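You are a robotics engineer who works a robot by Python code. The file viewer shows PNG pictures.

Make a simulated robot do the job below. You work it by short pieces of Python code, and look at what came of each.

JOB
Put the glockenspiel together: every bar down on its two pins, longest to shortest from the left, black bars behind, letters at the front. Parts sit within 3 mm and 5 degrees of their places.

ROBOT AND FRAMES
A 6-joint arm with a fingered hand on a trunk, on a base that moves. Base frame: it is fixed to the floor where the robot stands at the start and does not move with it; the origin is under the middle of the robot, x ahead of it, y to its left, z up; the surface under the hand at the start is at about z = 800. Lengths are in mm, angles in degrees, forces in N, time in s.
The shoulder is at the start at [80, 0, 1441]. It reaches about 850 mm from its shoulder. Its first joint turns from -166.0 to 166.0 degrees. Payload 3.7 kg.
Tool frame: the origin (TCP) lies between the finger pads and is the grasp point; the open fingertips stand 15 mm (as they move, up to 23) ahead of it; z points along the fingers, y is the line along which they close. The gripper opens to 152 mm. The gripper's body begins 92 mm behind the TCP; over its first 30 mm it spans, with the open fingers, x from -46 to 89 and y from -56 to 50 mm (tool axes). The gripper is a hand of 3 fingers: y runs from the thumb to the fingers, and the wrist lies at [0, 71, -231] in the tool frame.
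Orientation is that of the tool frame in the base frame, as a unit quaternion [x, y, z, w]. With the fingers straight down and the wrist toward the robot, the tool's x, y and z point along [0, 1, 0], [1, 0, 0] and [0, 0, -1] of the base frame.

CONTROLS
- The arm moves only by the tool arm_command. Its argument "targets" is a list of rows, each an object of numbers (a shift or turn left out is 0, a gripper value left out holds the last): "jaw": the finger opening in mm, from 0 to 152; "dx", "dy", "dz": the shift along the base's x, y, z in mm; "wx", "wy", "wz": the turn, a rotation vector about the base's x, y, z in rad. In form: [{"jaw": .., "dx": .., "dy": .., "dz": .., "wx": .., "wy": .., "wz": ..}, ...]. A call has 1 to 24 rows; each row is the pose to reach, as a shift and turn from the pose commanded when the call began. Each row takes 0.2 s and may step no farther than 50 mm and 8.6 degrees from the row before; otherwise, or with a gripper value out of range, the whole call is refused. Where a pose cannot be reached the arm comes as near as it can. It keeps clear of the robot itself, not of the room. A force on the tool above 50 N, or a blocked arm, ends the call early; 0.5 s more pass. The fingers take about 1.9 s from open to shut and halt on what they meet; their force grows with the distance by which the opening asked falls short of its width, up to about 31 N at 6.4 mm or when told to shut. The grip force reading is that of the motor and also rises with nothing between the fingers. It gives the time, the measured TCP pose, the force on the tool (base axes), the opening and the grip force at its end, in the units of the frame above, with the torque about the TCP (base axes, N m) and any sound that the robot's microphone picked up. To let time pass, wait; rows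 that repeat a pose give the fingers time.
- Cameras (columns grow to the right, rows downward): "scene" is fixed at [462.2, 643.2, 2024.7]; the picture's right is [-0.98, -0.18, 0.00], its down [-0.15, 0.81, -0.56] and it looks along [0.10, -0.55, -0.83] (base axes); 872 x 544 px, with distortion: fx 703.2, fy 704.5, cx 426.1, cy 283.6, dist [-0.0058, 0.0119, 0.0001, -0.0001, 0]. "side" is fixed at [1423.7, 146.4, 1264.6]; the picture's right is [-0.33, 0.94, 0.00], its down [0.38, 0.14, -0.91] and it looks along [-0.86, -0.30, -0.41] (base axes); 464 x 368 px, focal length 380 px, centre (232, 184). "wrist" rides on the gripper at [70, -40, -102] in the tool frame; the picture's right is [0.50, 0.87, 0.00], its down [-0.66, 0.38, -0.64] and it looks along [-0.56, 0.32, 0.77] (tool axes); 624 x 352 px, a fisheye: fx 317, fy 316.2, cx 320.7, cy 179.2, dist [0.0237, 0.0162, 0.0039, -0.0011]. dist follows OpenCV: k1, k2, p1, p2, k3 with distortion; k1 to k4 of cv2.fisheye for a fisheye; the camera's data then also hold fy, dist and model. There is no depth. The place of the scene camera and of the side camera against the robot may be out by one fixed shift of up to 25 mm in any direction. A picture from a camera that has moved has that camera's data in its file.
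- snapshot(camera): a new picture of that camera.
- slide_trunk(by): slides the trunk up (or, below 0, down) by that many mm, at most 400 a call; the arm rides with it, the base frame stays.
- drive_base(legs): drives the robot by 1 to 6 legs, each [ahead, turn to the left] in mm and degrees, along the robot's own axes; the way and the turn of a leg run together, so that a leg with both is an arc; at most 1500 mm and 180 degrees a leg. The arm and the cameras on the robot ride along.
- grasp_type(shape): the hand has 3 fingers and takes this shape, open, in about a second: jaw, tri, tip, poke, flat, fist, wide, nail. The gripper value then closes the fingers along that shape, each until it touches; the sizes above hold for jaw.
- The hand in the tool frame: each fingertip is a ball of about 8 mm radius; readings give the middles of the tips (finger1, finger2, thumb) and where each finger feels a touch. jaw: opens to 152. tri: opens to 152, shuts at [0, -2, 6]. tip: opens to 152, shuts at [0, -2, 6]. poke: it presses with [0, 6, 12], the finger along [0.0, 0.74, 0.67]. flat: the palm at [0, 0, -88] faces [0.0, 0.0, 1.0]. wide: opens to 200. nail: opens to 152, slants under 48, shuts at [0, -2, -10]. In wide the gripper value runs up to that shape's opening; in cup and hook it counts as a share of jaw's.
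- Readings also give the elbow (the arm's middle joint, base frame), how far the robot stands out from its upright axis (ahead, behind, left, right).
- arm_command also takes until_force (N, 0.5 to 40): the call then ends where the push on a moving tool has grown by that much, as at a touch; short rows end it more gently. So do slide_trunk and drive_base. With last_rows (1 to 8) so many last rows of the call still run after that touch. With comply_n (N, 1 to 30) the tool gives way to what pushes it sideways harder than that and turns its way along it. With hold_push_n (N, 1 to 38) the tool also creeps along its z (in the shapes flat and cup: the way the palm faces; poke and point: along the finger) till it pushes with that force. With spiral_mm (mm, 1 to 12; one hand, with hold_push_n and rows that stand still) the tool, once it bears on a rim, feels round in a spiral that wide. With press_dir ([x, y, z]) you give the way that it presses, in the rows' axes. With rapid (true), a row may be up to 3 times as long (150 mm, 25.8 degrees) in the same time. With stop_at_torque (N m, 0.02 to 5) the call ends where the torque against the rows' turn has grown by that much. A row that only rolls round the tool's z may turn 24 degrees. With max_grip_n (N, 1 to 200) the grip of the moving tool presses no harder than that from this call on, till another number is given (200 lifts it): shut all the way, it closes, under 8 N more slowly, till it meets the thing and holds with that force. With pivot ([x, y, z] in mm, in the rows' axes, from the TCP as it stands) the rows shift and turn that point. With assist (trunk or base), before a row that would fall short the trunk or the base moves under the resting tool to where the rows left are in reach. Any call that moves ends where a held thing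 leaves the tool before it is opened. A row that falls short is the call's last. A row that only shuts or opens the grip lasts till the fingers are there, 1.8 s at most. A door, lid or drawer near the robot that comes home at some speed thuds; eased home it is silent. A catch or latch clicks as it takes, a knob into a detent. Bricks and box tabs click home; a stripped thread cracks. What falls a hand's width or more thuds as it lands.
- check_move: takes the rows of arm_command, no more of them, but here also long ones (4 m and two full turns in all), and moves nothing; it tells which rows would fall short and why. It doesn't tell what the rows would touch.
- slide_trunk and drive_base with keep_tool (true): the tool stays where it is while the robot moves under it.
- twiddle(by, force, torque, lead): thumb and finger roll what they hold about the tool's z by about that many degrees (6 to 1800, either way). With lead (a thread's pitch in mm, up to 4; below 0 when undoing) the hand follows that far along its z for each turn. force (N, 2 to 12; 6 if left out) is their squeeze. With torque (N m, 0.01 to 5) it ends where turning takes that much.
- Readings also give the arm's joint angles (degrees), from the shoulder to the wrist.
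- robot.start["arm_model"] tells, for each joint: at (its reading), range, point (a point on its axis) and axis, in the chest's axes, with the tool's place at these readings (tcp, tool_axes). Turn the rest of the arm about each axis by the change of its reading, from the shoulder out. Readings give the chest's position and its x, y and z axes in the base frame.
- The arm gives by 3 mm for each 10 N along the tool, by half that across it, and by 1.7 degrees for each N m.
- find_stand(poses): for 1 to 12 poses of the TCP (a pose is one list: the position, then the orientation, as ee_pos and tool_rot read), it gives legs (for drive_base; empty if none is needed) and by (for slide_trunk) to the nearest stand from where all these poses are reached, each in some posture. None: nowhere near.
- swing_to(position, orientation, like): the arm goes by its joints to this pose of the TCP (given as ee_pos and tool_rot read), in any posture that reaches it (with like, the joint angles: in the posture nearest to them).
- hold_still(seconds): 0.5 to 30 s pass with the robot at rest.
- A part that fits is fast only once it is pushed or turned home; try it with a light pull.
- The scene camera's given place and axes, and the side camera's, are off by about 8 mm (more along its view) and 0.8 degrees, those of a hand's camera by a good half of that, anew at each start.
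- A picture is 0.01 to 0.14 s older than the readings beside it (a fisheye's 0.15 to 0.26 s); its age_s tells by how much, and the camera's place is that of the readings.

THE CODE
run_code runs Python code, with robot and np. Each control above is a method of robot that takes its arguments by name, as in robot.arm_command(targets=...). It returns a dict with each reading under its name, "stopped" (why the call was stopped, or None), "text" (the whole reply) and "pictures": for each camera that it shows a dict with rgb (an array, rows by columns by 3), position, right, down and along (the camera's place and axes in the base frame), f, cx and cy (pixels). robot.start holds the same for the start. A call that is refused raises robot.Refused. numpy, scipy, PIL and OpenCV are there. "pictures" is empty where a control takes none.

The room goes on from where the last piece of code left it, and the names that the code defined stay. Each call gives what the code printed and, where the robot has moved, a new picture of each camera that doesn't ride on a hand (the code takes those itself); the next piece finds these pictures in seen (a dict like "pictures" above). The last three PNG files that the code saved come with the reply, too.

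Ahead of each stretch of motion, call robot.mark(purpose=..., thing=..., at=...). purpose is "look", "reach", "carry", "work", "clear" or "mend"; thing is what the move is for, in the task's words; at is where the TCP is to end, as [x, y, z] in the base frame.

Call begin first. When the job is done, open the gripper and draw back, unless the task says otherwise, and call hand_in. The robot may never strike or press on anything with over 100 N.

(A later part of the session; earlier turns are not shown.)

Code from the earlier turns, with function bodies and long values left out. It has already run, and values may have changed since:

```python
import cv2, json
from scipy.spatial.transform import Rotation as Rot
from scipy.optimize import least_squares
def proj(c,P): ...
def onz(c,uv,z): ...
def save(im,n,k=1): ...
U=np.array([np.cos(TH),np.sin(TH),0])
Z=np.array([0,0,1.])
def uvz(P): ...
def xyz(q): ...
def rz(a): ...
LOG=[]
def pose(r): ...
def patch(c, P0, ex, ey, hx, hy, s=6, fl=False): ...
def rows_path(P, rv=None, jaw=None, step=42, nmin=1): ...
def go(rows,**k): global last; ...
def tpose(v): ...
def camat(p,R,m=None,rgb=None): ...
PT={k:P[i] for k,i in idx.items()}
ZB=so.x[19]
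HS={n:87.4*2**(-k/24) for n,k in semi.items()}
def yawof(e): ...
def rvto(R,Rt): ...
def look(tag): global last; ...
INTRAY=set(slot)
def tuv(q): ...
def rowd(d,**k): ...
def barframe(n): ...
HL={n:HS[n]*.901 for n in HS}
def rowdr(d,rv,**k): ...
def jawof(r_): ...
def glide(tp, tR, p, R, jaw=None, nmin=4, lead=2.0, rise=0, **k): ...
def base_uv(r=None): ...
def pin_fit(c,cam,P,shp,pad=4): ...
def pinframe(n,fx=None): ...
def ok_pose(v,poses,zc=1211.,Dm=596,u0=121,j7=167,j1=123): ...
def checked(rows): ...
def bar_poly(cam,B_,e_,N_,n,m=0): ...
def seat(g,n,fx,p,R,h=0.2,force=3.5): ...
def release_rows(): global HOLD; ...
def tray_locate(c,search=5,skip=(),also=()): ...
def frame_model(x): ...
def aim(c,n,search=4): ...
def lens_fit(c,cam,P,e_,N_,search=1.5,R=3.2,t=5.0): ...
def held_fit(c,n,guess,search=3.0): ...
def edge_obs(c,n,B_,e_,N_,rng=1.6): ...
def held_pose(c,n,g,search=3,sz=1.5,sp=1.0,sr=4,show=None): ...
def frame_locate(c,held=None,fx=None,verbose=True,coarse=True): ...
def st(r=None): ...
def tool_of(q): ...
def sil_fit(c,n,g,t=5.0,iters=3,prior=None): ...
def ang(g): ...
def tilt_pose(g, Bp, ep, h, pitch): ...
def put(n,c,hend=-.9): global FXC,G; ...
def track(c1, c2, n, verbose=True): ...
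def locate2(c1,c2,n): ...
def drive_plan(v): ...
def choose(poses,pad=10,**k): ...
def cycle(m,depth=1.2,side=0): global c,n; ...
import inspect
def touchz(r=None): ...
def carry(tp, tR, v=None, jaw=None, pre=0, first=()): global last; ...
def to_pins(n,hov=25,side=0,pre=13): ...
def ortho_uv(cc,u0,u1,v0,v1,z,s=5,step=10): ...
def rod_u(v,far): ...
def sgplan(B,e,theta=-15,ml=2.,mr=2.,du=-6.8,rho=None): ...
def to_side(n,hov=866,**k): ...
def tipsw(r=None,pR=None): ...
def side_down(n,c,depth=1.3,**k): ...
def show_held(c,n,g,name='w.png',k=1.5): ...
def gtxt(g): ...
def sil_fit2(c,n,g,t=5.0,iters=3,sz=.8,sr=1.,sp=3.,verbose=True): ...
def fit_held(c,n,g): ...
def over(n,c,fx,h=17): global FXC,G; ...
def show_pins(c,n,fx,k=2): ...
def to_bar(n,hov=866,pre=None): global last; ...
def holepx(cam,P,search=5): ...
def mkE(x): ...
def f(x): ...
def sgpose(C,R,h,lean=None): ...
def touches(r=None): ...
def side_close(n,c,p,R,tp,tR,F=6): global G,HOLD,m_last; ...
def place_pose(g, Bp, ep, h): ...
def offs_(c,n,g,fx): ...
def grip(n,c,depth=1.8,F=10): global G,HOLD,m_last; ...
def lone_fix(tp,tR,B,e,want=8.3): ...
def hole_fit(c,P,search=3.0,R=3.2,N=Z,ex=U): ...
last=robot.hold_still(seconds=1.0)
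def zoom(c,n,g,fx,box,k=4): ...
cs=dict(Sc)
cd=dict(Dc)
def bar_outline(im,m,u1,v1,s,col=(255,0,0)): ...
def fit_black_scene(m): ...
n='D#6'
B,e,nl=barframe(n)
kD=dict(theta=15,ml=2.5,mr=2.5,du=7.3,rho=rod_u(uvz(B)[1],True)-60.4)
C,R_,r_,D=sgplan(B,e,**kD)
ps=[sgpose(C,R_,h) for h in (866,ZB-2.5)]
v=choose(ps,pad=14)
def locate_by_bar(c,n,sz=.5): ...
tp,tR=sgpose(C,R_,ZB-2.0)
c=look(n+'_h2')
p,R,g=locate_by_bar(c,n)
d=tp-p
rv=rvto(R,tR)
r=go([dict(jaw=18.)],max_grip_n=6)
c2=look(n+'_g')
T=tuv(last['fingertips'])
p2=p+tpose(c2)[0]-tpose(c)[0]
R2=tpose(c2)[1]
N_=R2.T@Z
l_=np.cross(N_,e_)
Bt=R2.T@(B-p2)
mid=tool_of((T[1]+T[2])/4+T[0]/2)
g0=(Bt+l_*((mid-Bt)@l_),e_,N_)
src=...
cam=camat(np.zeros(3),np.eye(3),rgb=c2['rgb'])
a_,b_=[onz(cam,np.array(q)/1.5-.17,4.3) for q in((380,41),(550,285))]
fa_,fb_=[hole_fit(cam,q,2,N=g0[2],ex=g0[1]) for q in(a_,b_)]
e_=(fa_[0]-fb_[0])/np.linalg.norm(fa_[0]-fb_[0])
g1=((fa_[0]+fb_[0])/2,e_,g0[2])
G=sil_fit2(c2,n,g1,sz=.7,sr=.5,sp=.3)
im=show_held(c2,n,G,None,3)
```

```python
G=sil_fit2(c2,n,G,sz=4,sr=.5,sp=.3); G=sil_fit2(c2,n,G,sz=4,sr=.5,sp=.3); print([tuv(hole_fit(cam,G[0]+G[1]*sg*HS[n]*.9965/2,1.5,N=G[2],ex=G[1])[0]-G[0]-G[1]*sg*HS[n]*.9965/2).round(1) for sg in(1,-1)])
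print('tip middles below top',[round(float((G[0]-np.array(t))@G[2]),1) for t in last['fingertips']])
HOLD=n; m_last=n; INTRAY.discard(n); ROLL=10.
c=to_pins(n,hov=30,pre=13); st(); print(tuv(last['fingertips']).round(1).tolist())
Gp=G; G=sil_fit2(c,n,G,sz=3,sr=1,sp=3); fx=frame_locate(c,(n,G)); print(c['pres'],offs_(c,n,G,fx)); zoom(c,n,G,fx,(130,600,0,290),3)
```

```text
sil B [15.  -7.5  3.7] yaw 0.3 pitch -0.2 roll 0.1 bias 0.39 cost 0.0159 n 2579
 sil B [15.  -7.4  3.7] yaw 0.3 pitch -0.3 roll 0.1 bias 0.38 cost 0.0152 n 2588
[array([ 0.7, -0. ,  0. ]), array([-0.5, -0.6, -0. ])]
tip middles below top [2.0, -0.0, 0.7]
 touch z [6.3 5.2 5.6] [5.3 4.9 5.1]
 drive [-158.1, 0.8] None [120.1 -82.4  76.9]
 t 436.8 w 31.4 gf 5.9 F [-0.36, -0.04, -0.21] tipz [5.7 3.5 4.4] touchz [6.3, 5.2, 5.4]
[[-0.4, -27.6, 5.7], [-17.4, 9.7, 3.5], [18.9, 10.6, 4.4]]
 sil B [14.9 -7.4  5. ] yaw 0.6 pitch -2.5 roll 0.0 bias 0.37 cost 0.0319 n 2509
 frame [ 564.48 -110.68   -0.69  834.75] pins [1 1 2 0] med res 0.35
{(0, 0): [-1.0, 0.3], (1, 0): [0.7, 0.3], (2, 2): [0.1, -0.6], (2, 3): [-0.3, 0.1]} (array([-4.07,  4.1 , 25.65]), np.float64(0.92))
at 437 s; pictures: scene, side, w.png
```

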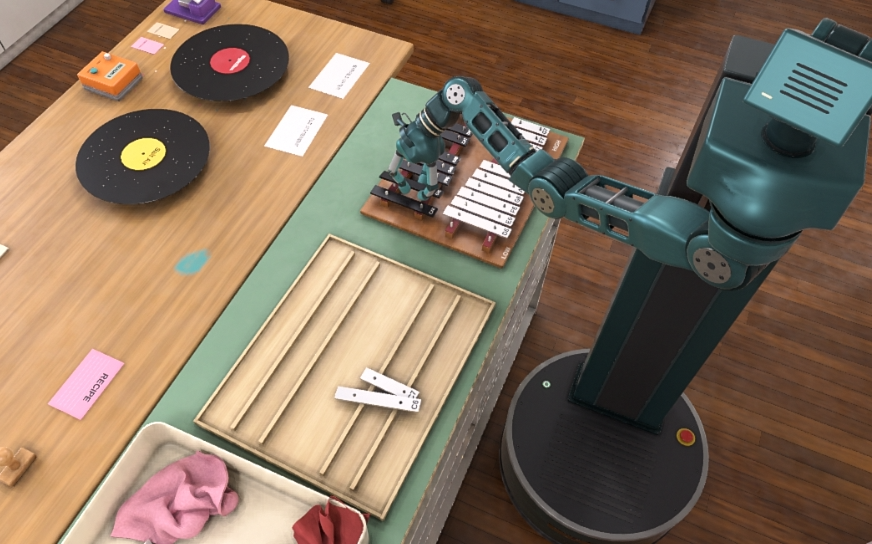

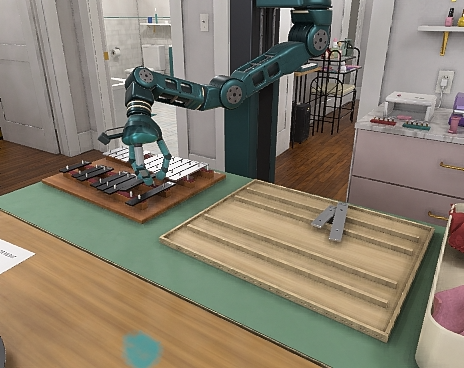

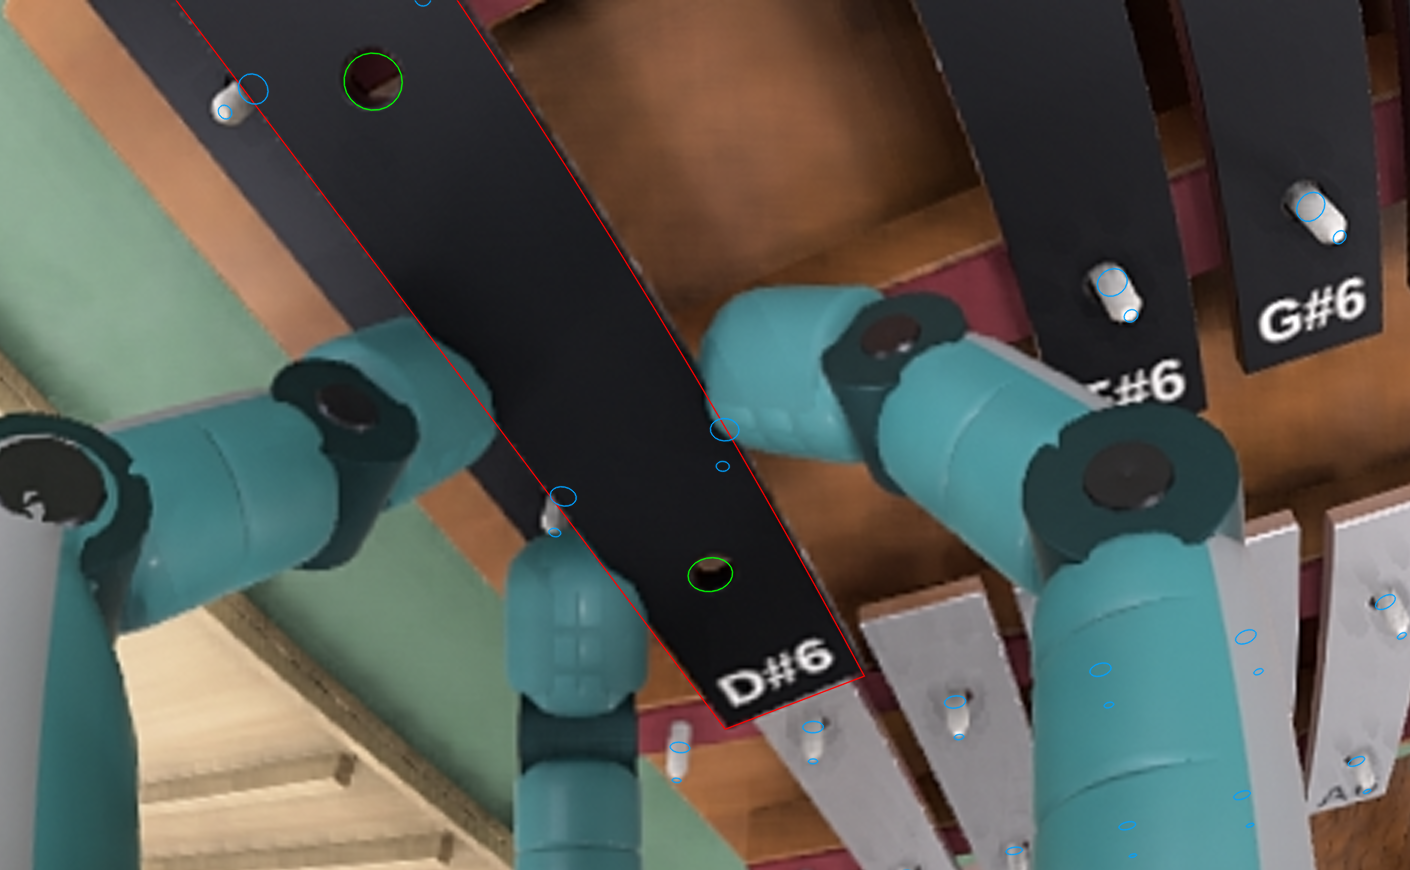

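```python
def shift_of(ca,cb,g,x,hx,hy,s=8,ch=None):
    l=np.cross(g[2],g[1]); out=[]
    for c_,m_ in((ca,0),(cb,3)):
        cam=camat(np.zeros(3),np.eye(3),rgb=c_['rgb']); out.append(patch(cam,g[0]+g[1]*x,g[1],l,hx+m_,hy+m_,s,True)[0].mean(-1))
    m_=cv2.matchTemplate(out[1],out[0],cv2.TM_CCOEFF_NORMED); j,i=np.unravel_index(m_.argmax(),m_.shape); return (np.array([i,j])-3*s)/s,round(float(m_.max()),2),out
sl=shift_of(c2,c,Gp,-HL[n]+8.5,5.5,10); print('label shift',sl[:2])
def holepatch(c_,g,sg):
    cam=camat(np.zeros(3),np.eye(3),rgb=np.clip(c_['rgb'].astype(float)*3,0,255).astype(np.uint8)); im=patch(cam,g[0]+g[1]*sg*HS[n]*.9965/2,-np.cross(g[2],g[1]),-g[1],7,7,25)[0].copy(); cv2.circle(im,(175,175),80,(0,255,0),1); return im
save(np.vstack([np.hstack([holepatch(c_,Gp,sg) for c_ in(c2,c)]+[holepatch(c,G,sg)]) for sg in(1,-1)]),'a.png')
```

```text
label shift (array([-0.75,  0.12]), 0.97)
at 437 s; pictures: a.png
```

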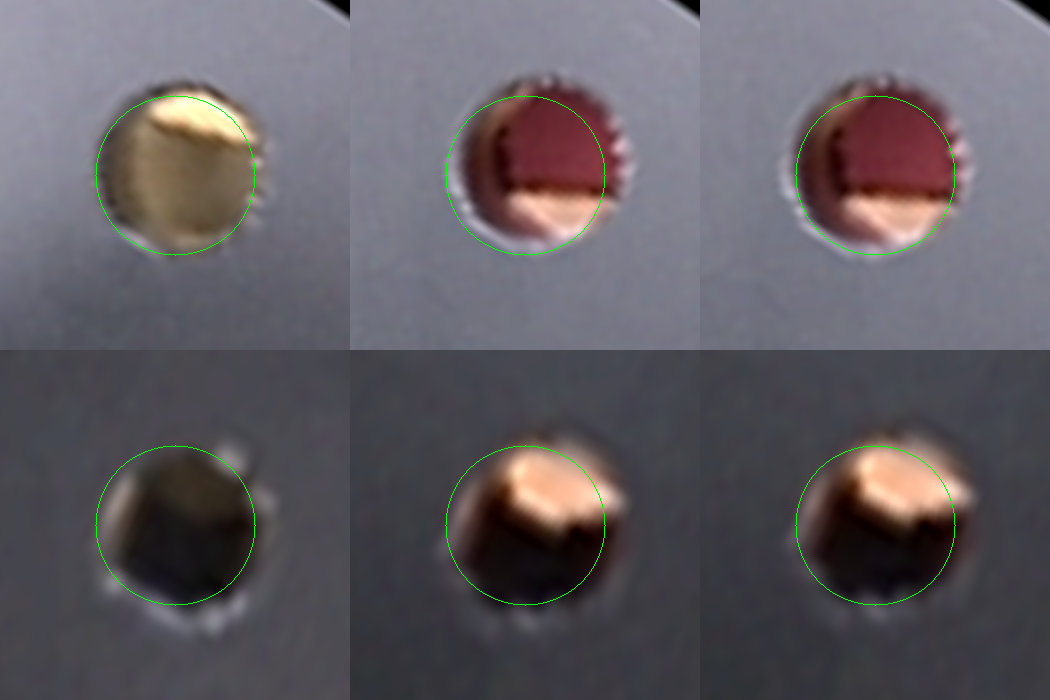

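```python
cam=camat(np.zeros(3),np.eye(3)); l_=np.cross(Gp[2],Gp[1]); h_=HS[n]*.9965/2
qa=proj(cam,Gp[0]+Gp[1]*(h_+.6)-l_*.7); qb=proj(cam,Gp[0]+Gp[1]*(-h_+.05)-l_*.4)
def pose_from_holes(qa,qb,g,pitch0,sp=.3,sz=1.5):
    F0=np.c_[g[1],np.cross(g[2],g[1]),g[2]]
    def mk(x):
        F=F0@Rot.from_rotvec(np.radians([0,x[3],x[4]])).as_matrix(); return g[0]+F0@x[:3],F[:,0],F[:,2]
    def f(x):
        B_,e_,N_=mk(x); return np.r_[(proj(cam,B_+e_*h_)-qa)/.4,(proj(cam,B_-e_*h_)-qb)/.5,x[2]/sz,(np.degrees(np.arcsin(-e_[2]))-pitch0)/sp]
    return mk(least_squares(f,np.zeros(5)).x)
G=pose_from_holes(qa,qb,Gp,-1.1); print(gtxt(G),offs_(c,n,G,fx))
c1=c; p,R=tpose(c); tp,tR=place_pose(G,*pinframe(n,fx),18); d=tp-p; t=np.linspace(0,1,20)[:,None]
r=go(checked(rows_path(d*[1,1,0]*(1-(1-t)**3)+d*[0,0,1]*t**2,rvto(R,tR),nmin=3)))
c=look(n+'_f2'); st(); print('label shift',shift_of(c1,c,G,-HL[n]+8.5,5.5,10)[:2]); fa=frame_locate(c,(n,G),fx=fx,coarse=False); fb=track(c1,c,n); print(c['pres'],fa.round(2),None if fb is None else fb.round(2),offs_(c,n,G,fa))
zoom(c,n,G,fa,(130,600,0,290),3)
```

```text
B [15.6 -8.   3.7] yaw 0.3 pitch -1.1 roll 0.1 (array([-3.37,  3.25, 26.82]), np.float64(0.41))
 t 438.5 w 31.4 gf 5.8 F [-0.24, 0.53, -0.59] tipz [5.7 3.5 4.4] touchz [5.7, 4.7, 5.4]
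label shift (array([0., 0.]), 1.0)
 frame [ 564.36 -111.94   -0.5   834.62] pins [1 0 2 0] med res 0.12
 tracked 4 med res 0.33
{(0, 0): [0.0, 0.2], (2, 2): [-0.1, -0.3], (2, 3): [0.0, 0.2]} [ 564.36 -111.94   -0.5   834.62  165.3 ] [ 564.57 -111.74   -0.47  834.52  165.3 ] (array([-1.39,  0.6 , 17.3 ]), np.float64(-0.22))
at 438 s; pictures: scene, side, w.png
```

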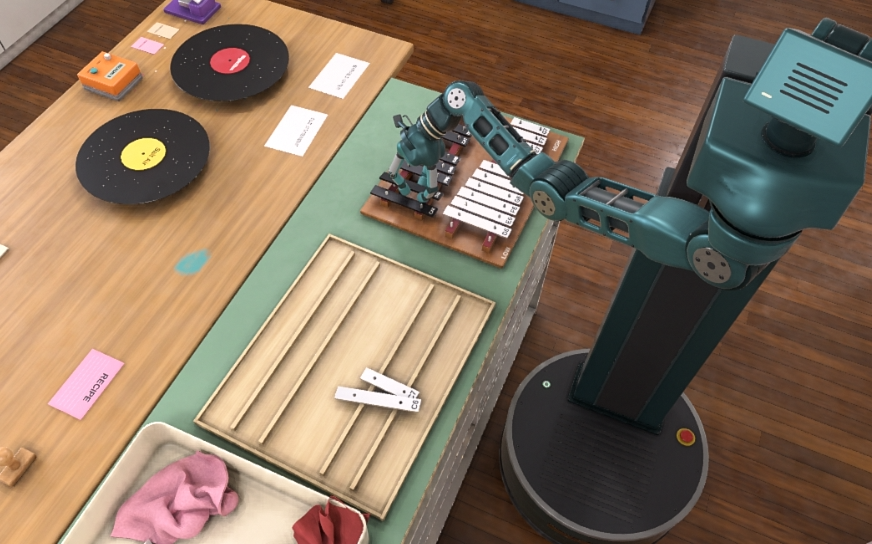

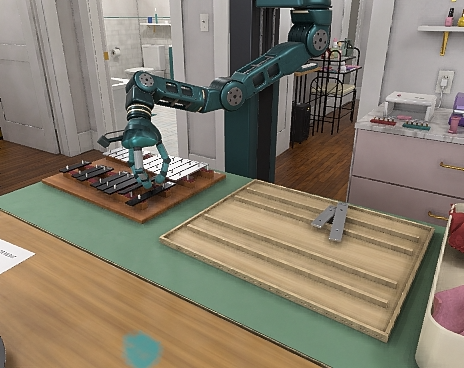

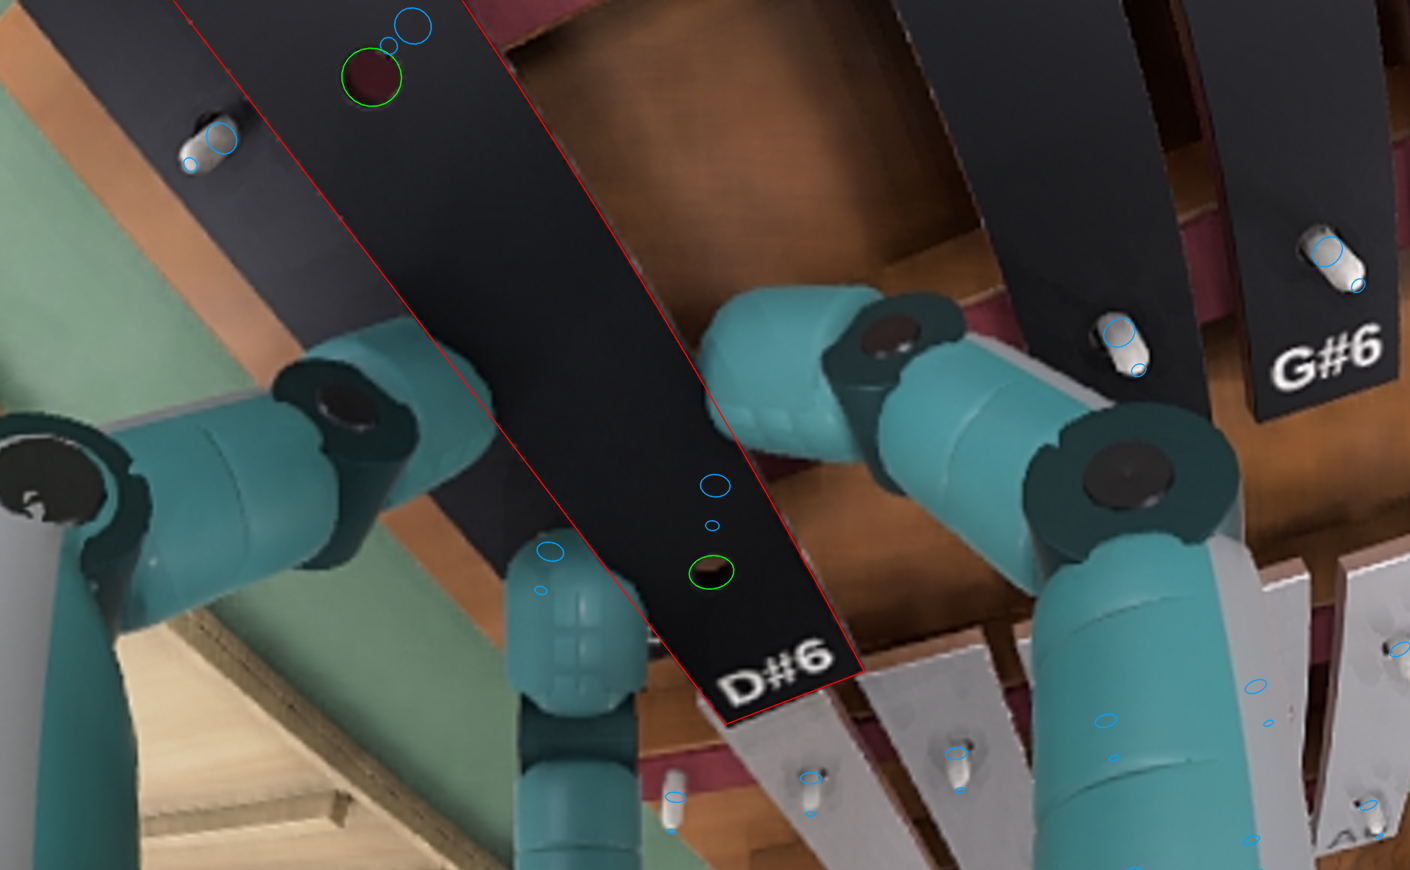

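```python
fx=fa; FXC=fx.copy(); p,R=tpose(c); r=seat(G,n,fx,p,R,h=5.5,force=4); c1=c
c=look(n+'_s'); st(); print(tuv(last['fingertips']).round(1).tolist(),touches(),offs_(c,n,G,fx),'label shift',shift_of(c1,c,G,-HL[n]+8.5,5.5,10)[:2]); f2=frame_locate(c,(n,G),fx=fx,coarse=False); print(offs_(c,n,G,f2)); zoom(c,n,G,f2,(130,600,0,290),3)
```

```text
t 440.0 w 31.8 gf 5.5 F [-0.23, -0.16, 3.23] tipz [6.7 3.5 5.2] touchz [5.8, 7.4, 9.5]
[[0.1, -28.1, 6.7], [-17.4, 9.7, 3.5], [17.2, 9.8, 5.2]] [[-0.4, -21.0, 5.8], [-17.3, 5.3, 7.4], [18.5, 6.2, 9.5]] (array([ 0.44, -0.36,  8.21]), np.float64(-0.29)) label shift (array([-0.12,  0.  ]), 0.99)
 frame [ 564.16 -111.92   -0.61  834.89] pins [1 0 1 0] med res 0.02
(array([ 0.74, -0.06,  7.95]), np.float64(-0.18))
at 440 s; pictures: scene, side, w.png
```

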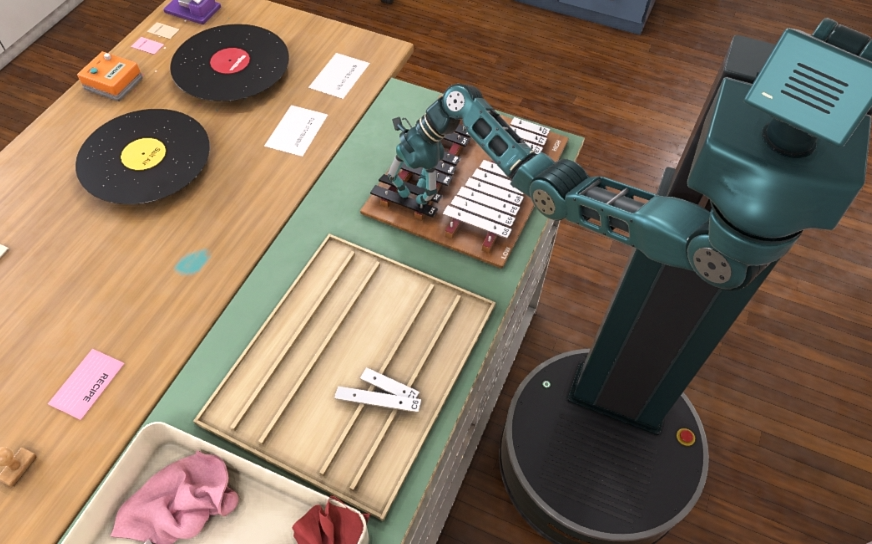

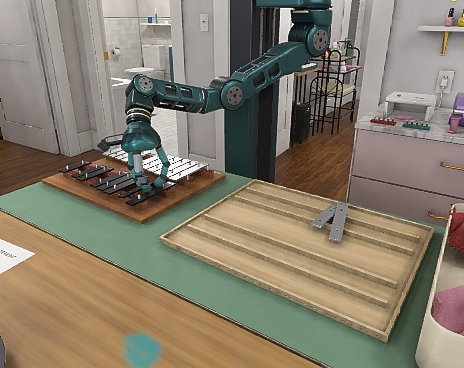

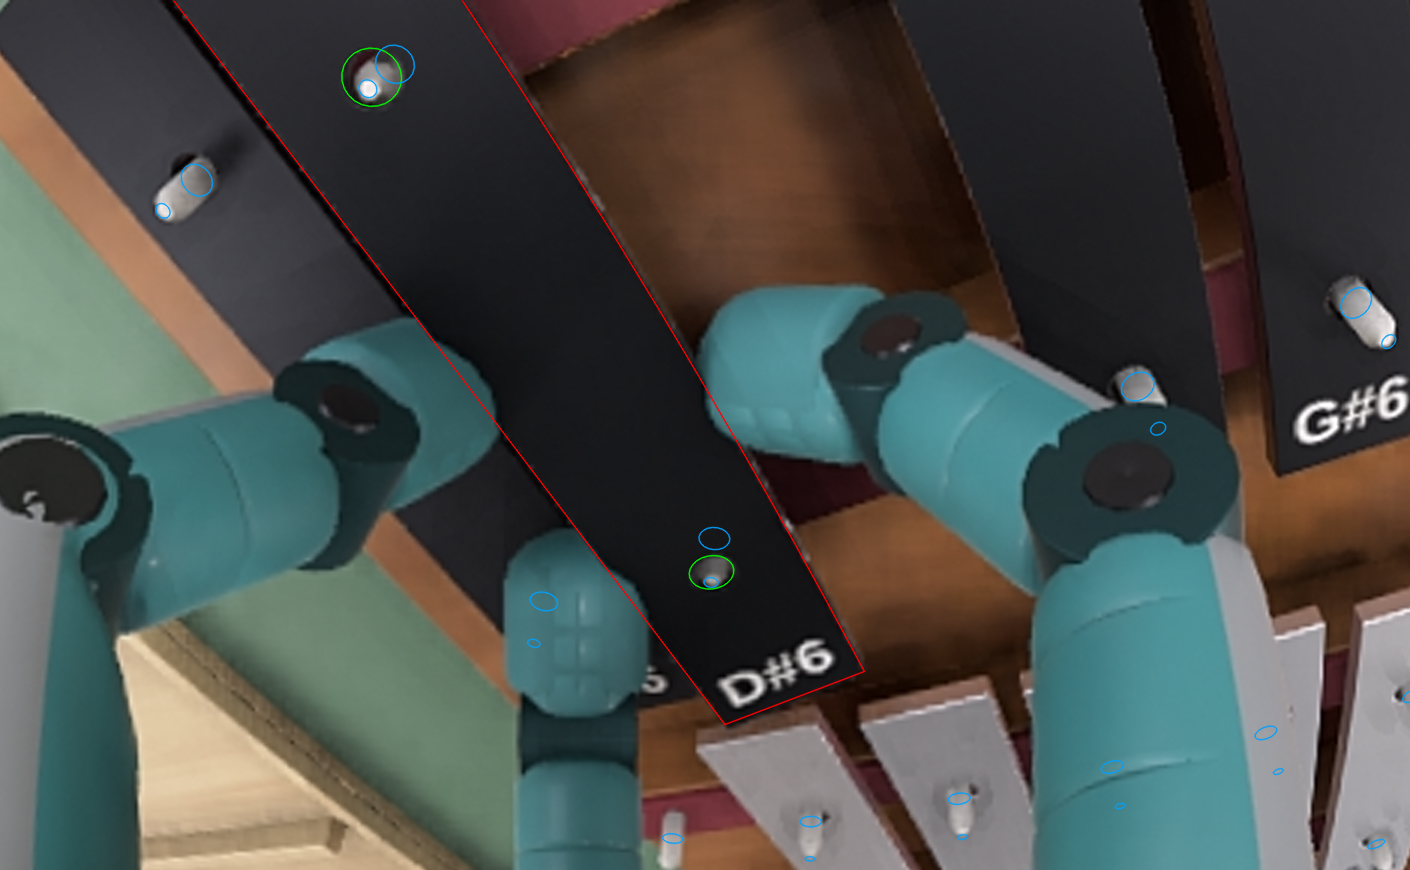

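```python
Bp,ep=pinframe(n,f2); lp=np.cross(Z,ep)
robot.mark(purpose='clear',thing='bar D#6',at=(pose(last)[0]+ep*11+Z*20).tolist())
release_rows(); r=go([rowd(ep*3-lp*.5+Z*1.5,jaw=46.),rowd(ep*11-lp*1.5+Z*2.8,jaw=46.)]); print(r['ft_force'],r.get('sound'),touches())
c=look('D#6_r'); st(); print(touches())
p,R=tpose(c); g=(R.T@(Bp+Z*5-p),R.T@ep,R.T@Z); zoom(c,n,g,f2,(130,560,0,290),3)
```

```text
[1.2, -0.5, 0.9] None [None, [-28.9, 10.9, 16.2], None]
 t 441.4 w 47.3 gf 0.1 F [0.34, 0.12, 1.39] tipz [5.7 6.1 6.5] touchz [None, 16.0, None]
[None, [-31.5, 11.6, 16.0], None]
at 441 s; pictures: scene, side, w.png
```

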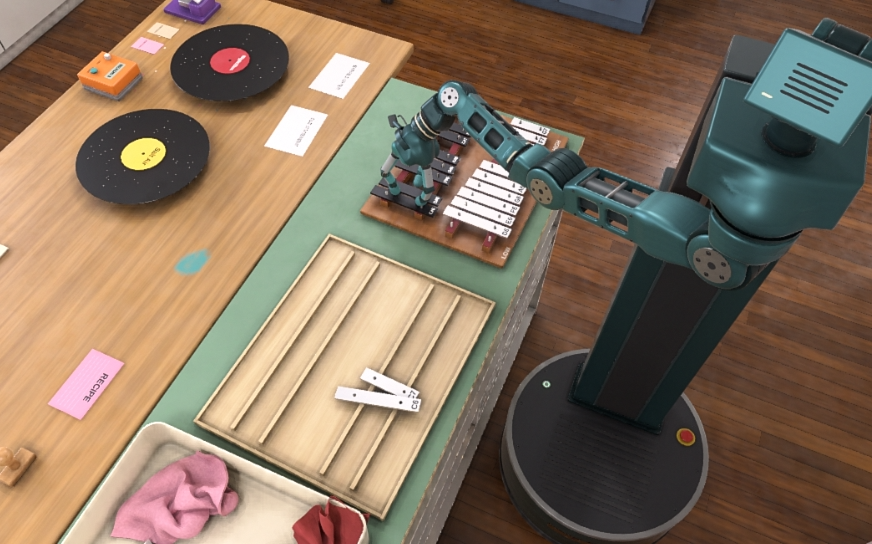

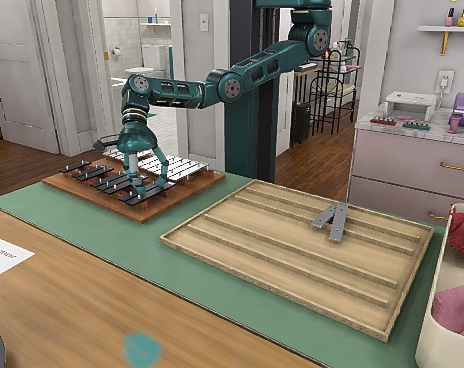

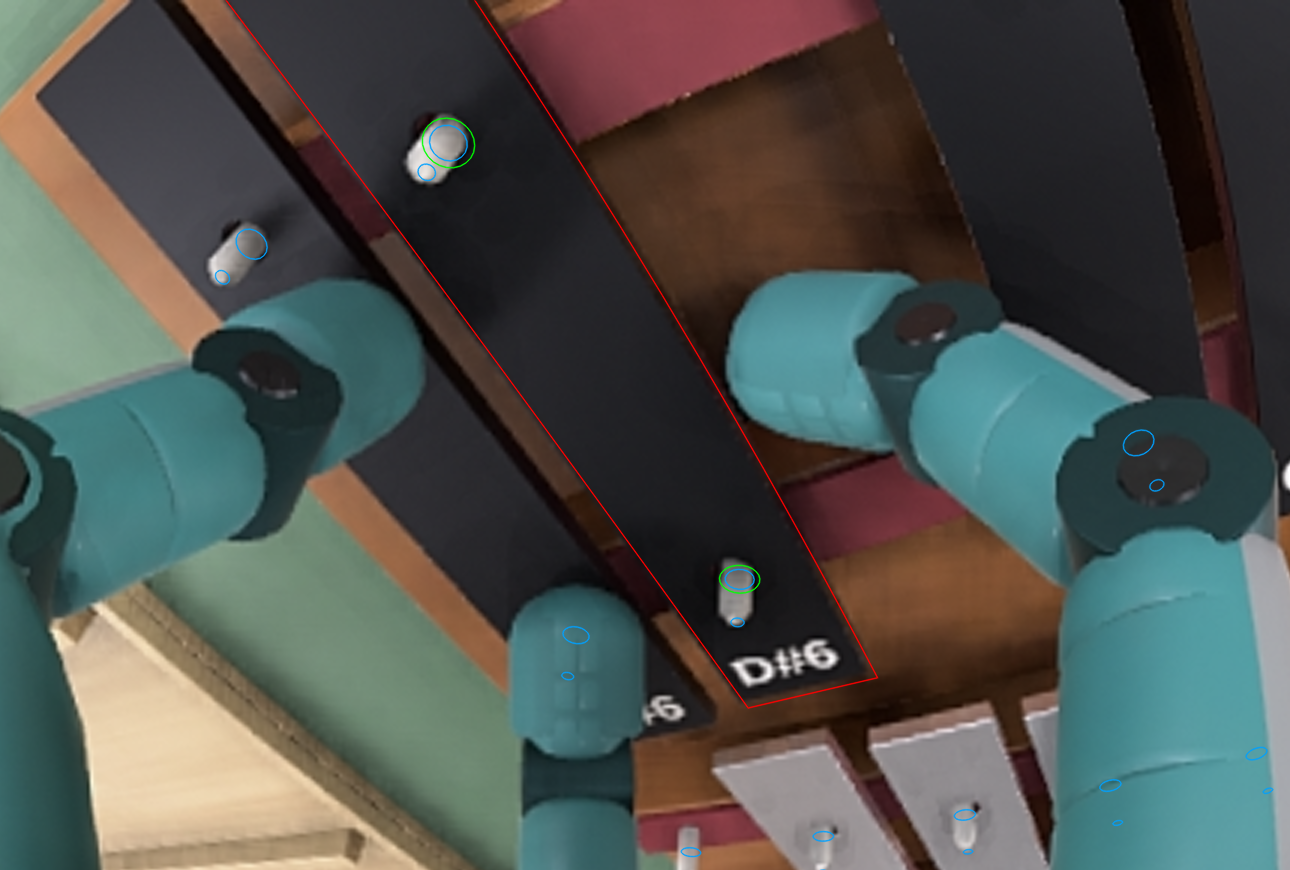

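```python
views=[]
for tag in('D#6_h','D#6_h2'):
    l_=[a for a in LOG if a['tag']==tag][-1]; p_,R_,_=locate_by_bar(l_,'D#6'); views.append((camat(p_,R_,rgb=l_['rgb']),np.zeros(2),.4))
offs={'scene':np.array([.08,.05]),'side':np.array([-.37,.23])}
views+=[(cs,offs['scene'],.3),(cd,offs['side'],.3)]
def tri_hole(P0):
    P=np.array(P0)
    for it in range(3):
        ob=[]
        for cam_,o,sg in views:
            f=hole_fit(cam_,P,4 if it==0 else 2)
            if f and f[2]>.35: ob.append((cam_,f[1]-o,sg))
        s=least_squares(lambda x:np.concatenate([(proj(a,x)-q)/sg for a,q,sg in ob]),P,loss='soft_l1'); P=s.x
    print(uvz(P).round(1),len(ob),s.fun.round(1)); return P
H6=[tri_hole(xyz(a)) for a in([612,318,819],[528,294,827])]; H7=[tri_hole(PT[('h','C7',j)]) for j in(0,1)]
e6=(H6[0]-H6[1])/np.linalg.norm(H6[0]-H6[1]); print(np.linalg.norm(H6[0]-H6[1]),yawof(e6)+15.2,np.degrees(np.arcsin(e6[2])),uvz((H6[0]+H6[1])/2))
save(np.hstack([cv2.resize(cd['rgb'][195:255,305:365],None,fx=12,fy=12,interpolation=cv2.INTER_CUBIC),cv2.resize(views[1][0]['rgb'][200:350,330:480],(720,720),interpolation=cv2.INTER_CUBIC)]),'a.png')
```

```text
sil B [ 17.6 -23.1  47.1] yaw -15.5 pitch -0.1 roll 0.1 bias 0.35 cost 0.0031 n 2276
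 located [ 0.8  2.2 -0.4] 0.09
 sil B [ 16.  -19.6  16.7] yaw -15.5 pitch -0.1 roll 0.0 bias 0.33 cost 0.0027 n 2599
 located [ 0.3  3.6 -0.4] 0.17
[612.6 317.8 819.2] 3 [ 0.7  0.5  0.  -0.3 -1.3  1.5]
[527.2 296.7 825. ] 4 [ 1.2  1.1 -0.1 -0.2 -0.6  3.3 -0.7  0.9]
[594.4 271.6 820.1] 4 [ 1.6  0.9 -0.3 -0.1 -0.7  2.3 -0.9  1.9]
[532.4 272.4 819.7] 4 [ 1.4  1.1  0.1 -0.3 -0.7  2.8  0.1  1.2]
88.095769713932 13.847570262290633 -3.80331910934103 [569.9  307.27 822.11]
at 441 s; pictures: a.png
```

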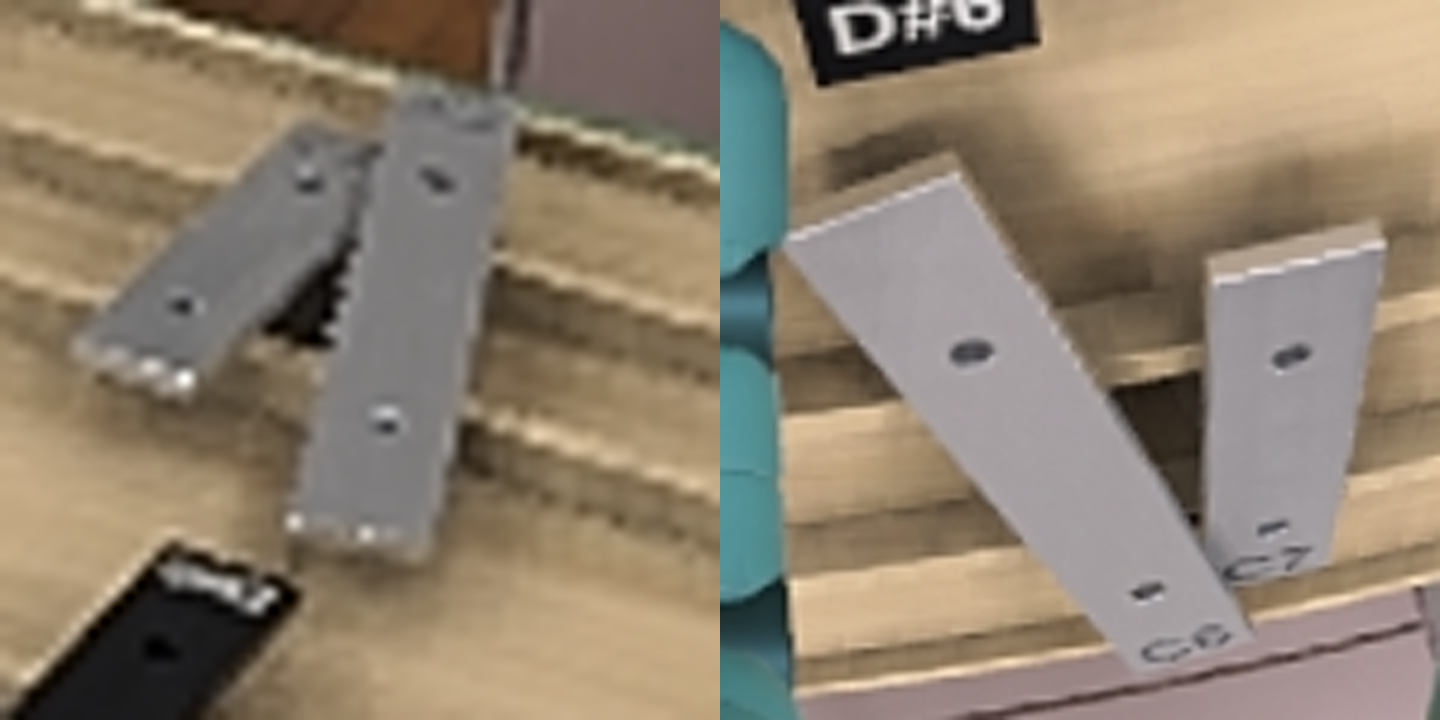

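```python
n='C6'; PT[('h','C6',0)]=H6[0]+Z*.6; PT[('h','C6',1)]=H6[1]+Z*.6
def flat(n):
    B,e,_=barframe(n); e=e*[1,1,0]; return B,e/np.linalg.norm(e)
B,e=flat(n); LEAN=-2.5; kC=dict(theta=17,ml=5,mr=.3,du=6.,rho=rod_u(315,False)-.4)
C,R_,r_,D=sgplan(B,e,**kC); print(uvz(C),r_,[uvz(C+d*r_).round(1) for d in D],[uvz(C+d*a).round(1) for d,a in zip(D,(27.5,18,18))])
ps=[sgpose(C,R_,h) for h in (866,817)]; v=choose(ps,pad=14); print(v,base_uv())
robot.mark(purpose='reach',thing='bar '+n,at=ps[1][0].tolist())
carry(*ps[0],v=v,jaw=jawof(r_),pre=20); c=look(n+'_h'); st()
p,R,x_,e__=tray_locate(c,skip={'C6'}); cc=camat(p,R,rgb=c['rgb']); print(x_.round(1),e__.round(1),list(c['obs']),c['zs'],uvz(p-ps[0][0]),tuv(last['fingertips']).round(1).tolist())
fs=[hole_fit(cc,PT[('h',n,j)],4) for j in(0,1)]; print([(uvz(f[0]).round(1),round(f[2],2)) for f in fs if f],np.linalg.norm(fs[0][0]-fs[1][0]))
save(c['rgb'],'w.png',1.3); im=ortho_uv(cc,490,660,250,360,820.5,5); bar_outline(im,'C7',660,360,5); bar_outline(im,'C6',660,360,5); save(im,'a.png')
```

```text
[598.63 325.46 822.71] 31.608316605527364 [array([607.4, 295.1, 822.7]), array([620.6, 348.2, 822.7]), array([568. , 333.1, 822.7])] [array([606.3, 299. , 822.7]), array([611.1, 338.4, 822.7]), array([581.2, 329.8, 822.7])]
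-30 (np.float64(120.10405425787495), np.float64(-82.39239134059302), 76.9)
 drive [52.4, -1.6] None [121.3 -31.1  75.6]
 t 447.3 w 46.7 gf 0.1 F [-0.11, 0.0, 0.2] tipz [5.7 6.4 6.5] touchz []
[ 1.3  1.5 -0.4 -0. ] [0.] [('h', 'C7', 1)] [[-0.4, 0.7]] [-0.73  0.67 -3.79] [[-0.2, -31.7, 5.7], [-28.8, 15.9, 6.4], [27.9, 16.0, 6.5]]
[(array([612.7, 316.4, 819.8]), 0.74), (array([527.1, 295.8, 825.6]), 0.83)] 88.21095328676483
at 447 s; pictures: scene, side, w.png, a.png
```

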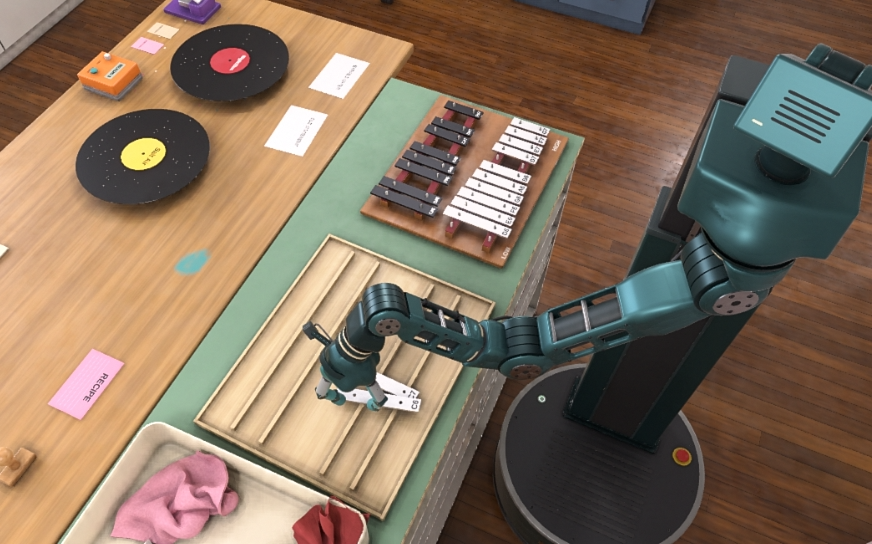

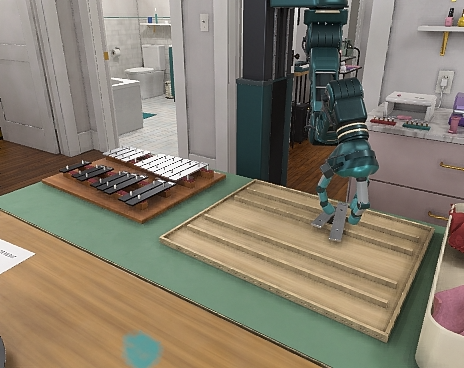

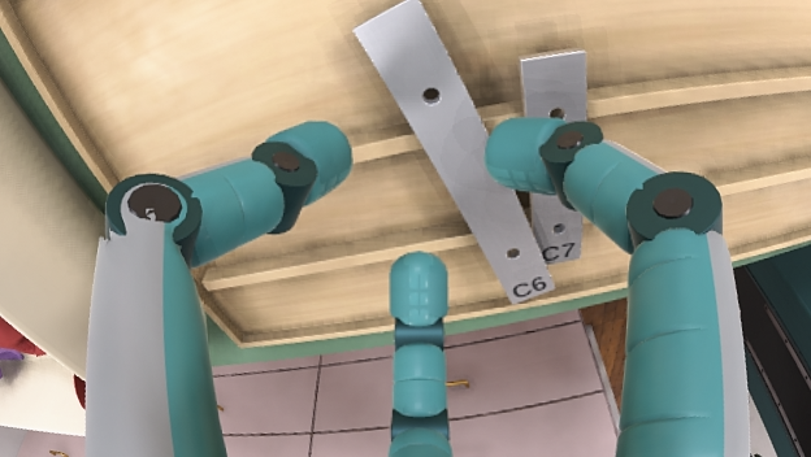

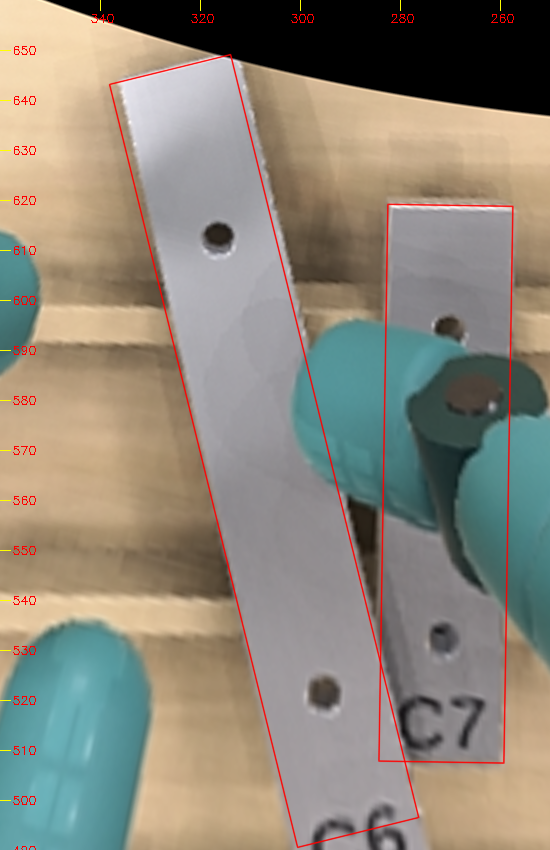

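```python
for j in(0,1): PT[('h',n,j)]=fs[j][0]
B,e=flat(n); C,R_,r_,D=sgplan(B,e,**kC); tp,tR=sgpose(C,R_,820.4-2.2); tp=lone_fix(tp,tR,B,e,8.2)
r=glide(tp+Z*14,tR,p,R,nmin=4,lead=3); c=look(n+'_h2'); st()
p,R=tpose(c); p=p-Z*.4; cc=camat(p,R,rgb=c['rgb']); fs=[hole_fit(cc,PT[('h',n,j)],4) for j in(0,1)]; f7=hole_fit(cc,PT[('h','C7',1)],4)
print([(uvz(f[0]-PT[('h',n,j)]).round(1),round(f[2],2)) for j,f in enumerate(fs)],np.linalg.norm(fs[0][0]-fs[1][0]),uvz(f7[0]-PT[('h','C7',1)]).round(1),f7[2])
p=p-(fs[0][0]-PT[('h',n,0)]); cc=camat(p,R,rgb=c['rgb']); print(uvz(tp-p),np.degrees(rvto(R,tR)),[uvz(t).round(1) for t in tipsw(pR=(p,R))])
B3,e3,l3=barframe(n); l3/=np.linalg.norm(l3); g=held_pose(c,n,(R.T@(B3-p),R.T@e3,R.T@np.cross(e3,l3)),2,1.5,1.5,4); print(uvz(p+R@g[0]),np.degrees(np.arcsin((R@g[1])[2])),np.degrees(np.arcsin((R@np.cross(g[2],g[1]))[2])))
save(c['rgb'],'w.png',1.3); im=ortho_uv(cc,560,660,260,360,820.5,7); bar_outline(im,'C7',660,360,7); bar_outline(im,'C6',660,360,7); save(im,'a.png')
```

```text
t 448.8 w 46.7 gf 0.0 F [0.09, -0.2, 0.15] tipz [5.7 6.4 6.5] touchz []
[(array([-2. , -1.9,  0. ]), 0.87), (array([-0.7, -1.9,  0. ]), 0.85)] 86.98306944391341 [-0.9 -1.6  0. ] 0.7097852826118469
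[ -0.36  -1.22 -14.12] [ 0.07  0.17 -0.14] [array([607.7, 295. , 832.7]), array([566.9, 332.8, 833.1]), array([621.3, 348.7, 830.7])]
 held d [ 0.9 -0.2  0.4] rpy [ 0.8 -0.2  0.1] sc [0.89, 0.77] 35 res [ 0.3 -0.2 -0.3  0.2] 0.24
[570.84 306.09 823.05] -3.619680639146788 0.8033177965612804
at 449 s; pictures: scene, side, w.png, a.png
```

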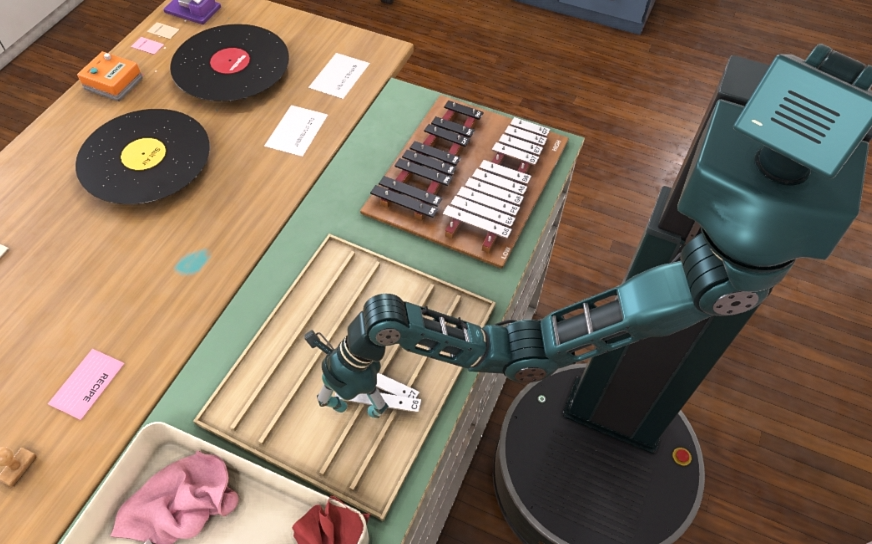

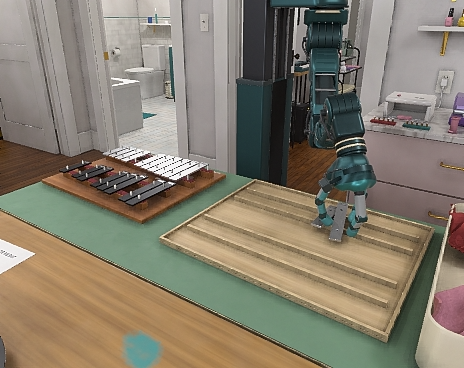

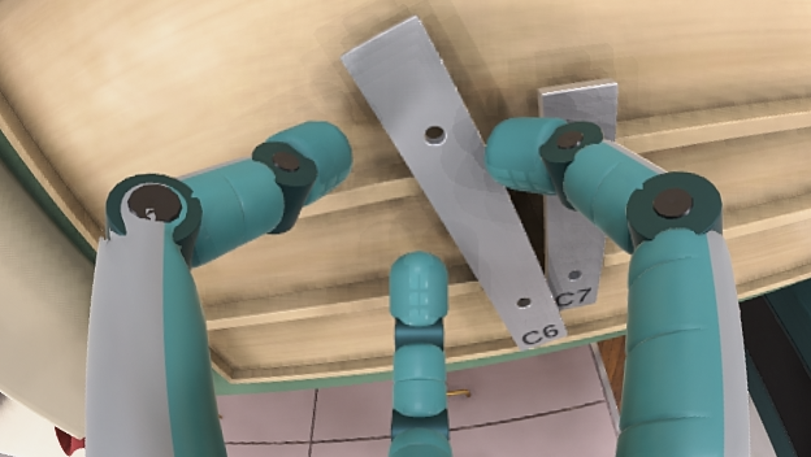

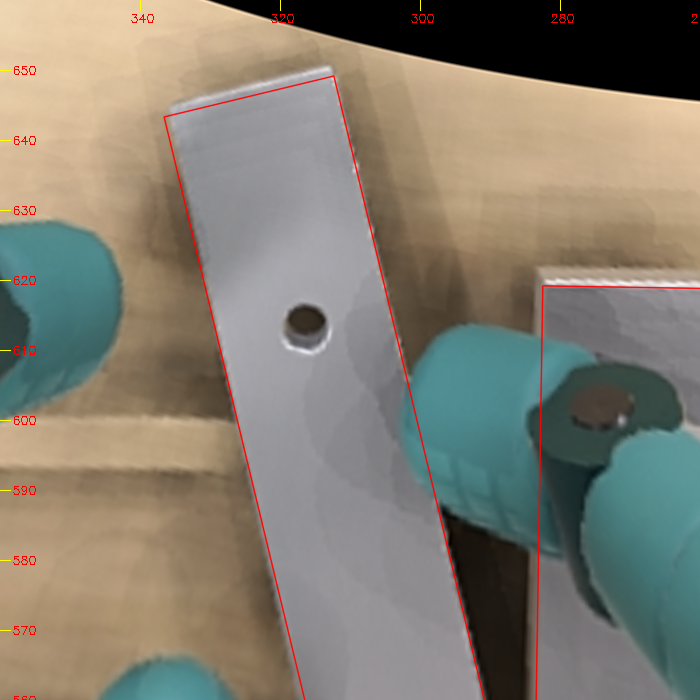

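```python
l_=np.cross(Z,e); d=tp-p+U*.5+Z*.2; rv=rvto(R,tR)
r=go([rowdr(d*[1,1,.12],rv),rowdr(d*[1,1,.45],rv),rowdr(d*[1,1,.78]+l_*.4,rv),rowdr(d+l_*1.8,rv)],until_force=4); st(); print(touches(),uvz(pose(r)[0]-pose(c['read'])[0]-d))
if not r['stopped']:
    r=go([dict(jaw=18.)],max_grip_n=8)
c2=look(n+'_g'); st(); print(tuv(last['fingertips']).round(1).tolist(),touches()); save(c2['rgb'],'w.png',1.5)
```

```text
t 450.0 w 46.8 gf 0.1 F [0.2, 0.0, -0.8] tipz [5.7 6.4 6.5] touchz [2.1, None, None]
[[-0.9, -39.7, 2.1], None, None] [ 0.01  1.05 -3.58]
 t 451.6 w 26.5 gf 5.3 F [1.71, -1.97, 0.78] tipz [3.4 1.9 2.8] touchz [8.6, 7.9, None]
[[-0.2, -14.8, 3.4], [-12.9, 7.5, 1.9], [12.0, 7.0, 2.8]] [[-5.0, -13.4, 8.6], [-8.3, 5.8, 7.9], None]
at 452 s; pictures: scene, side, w.png
```

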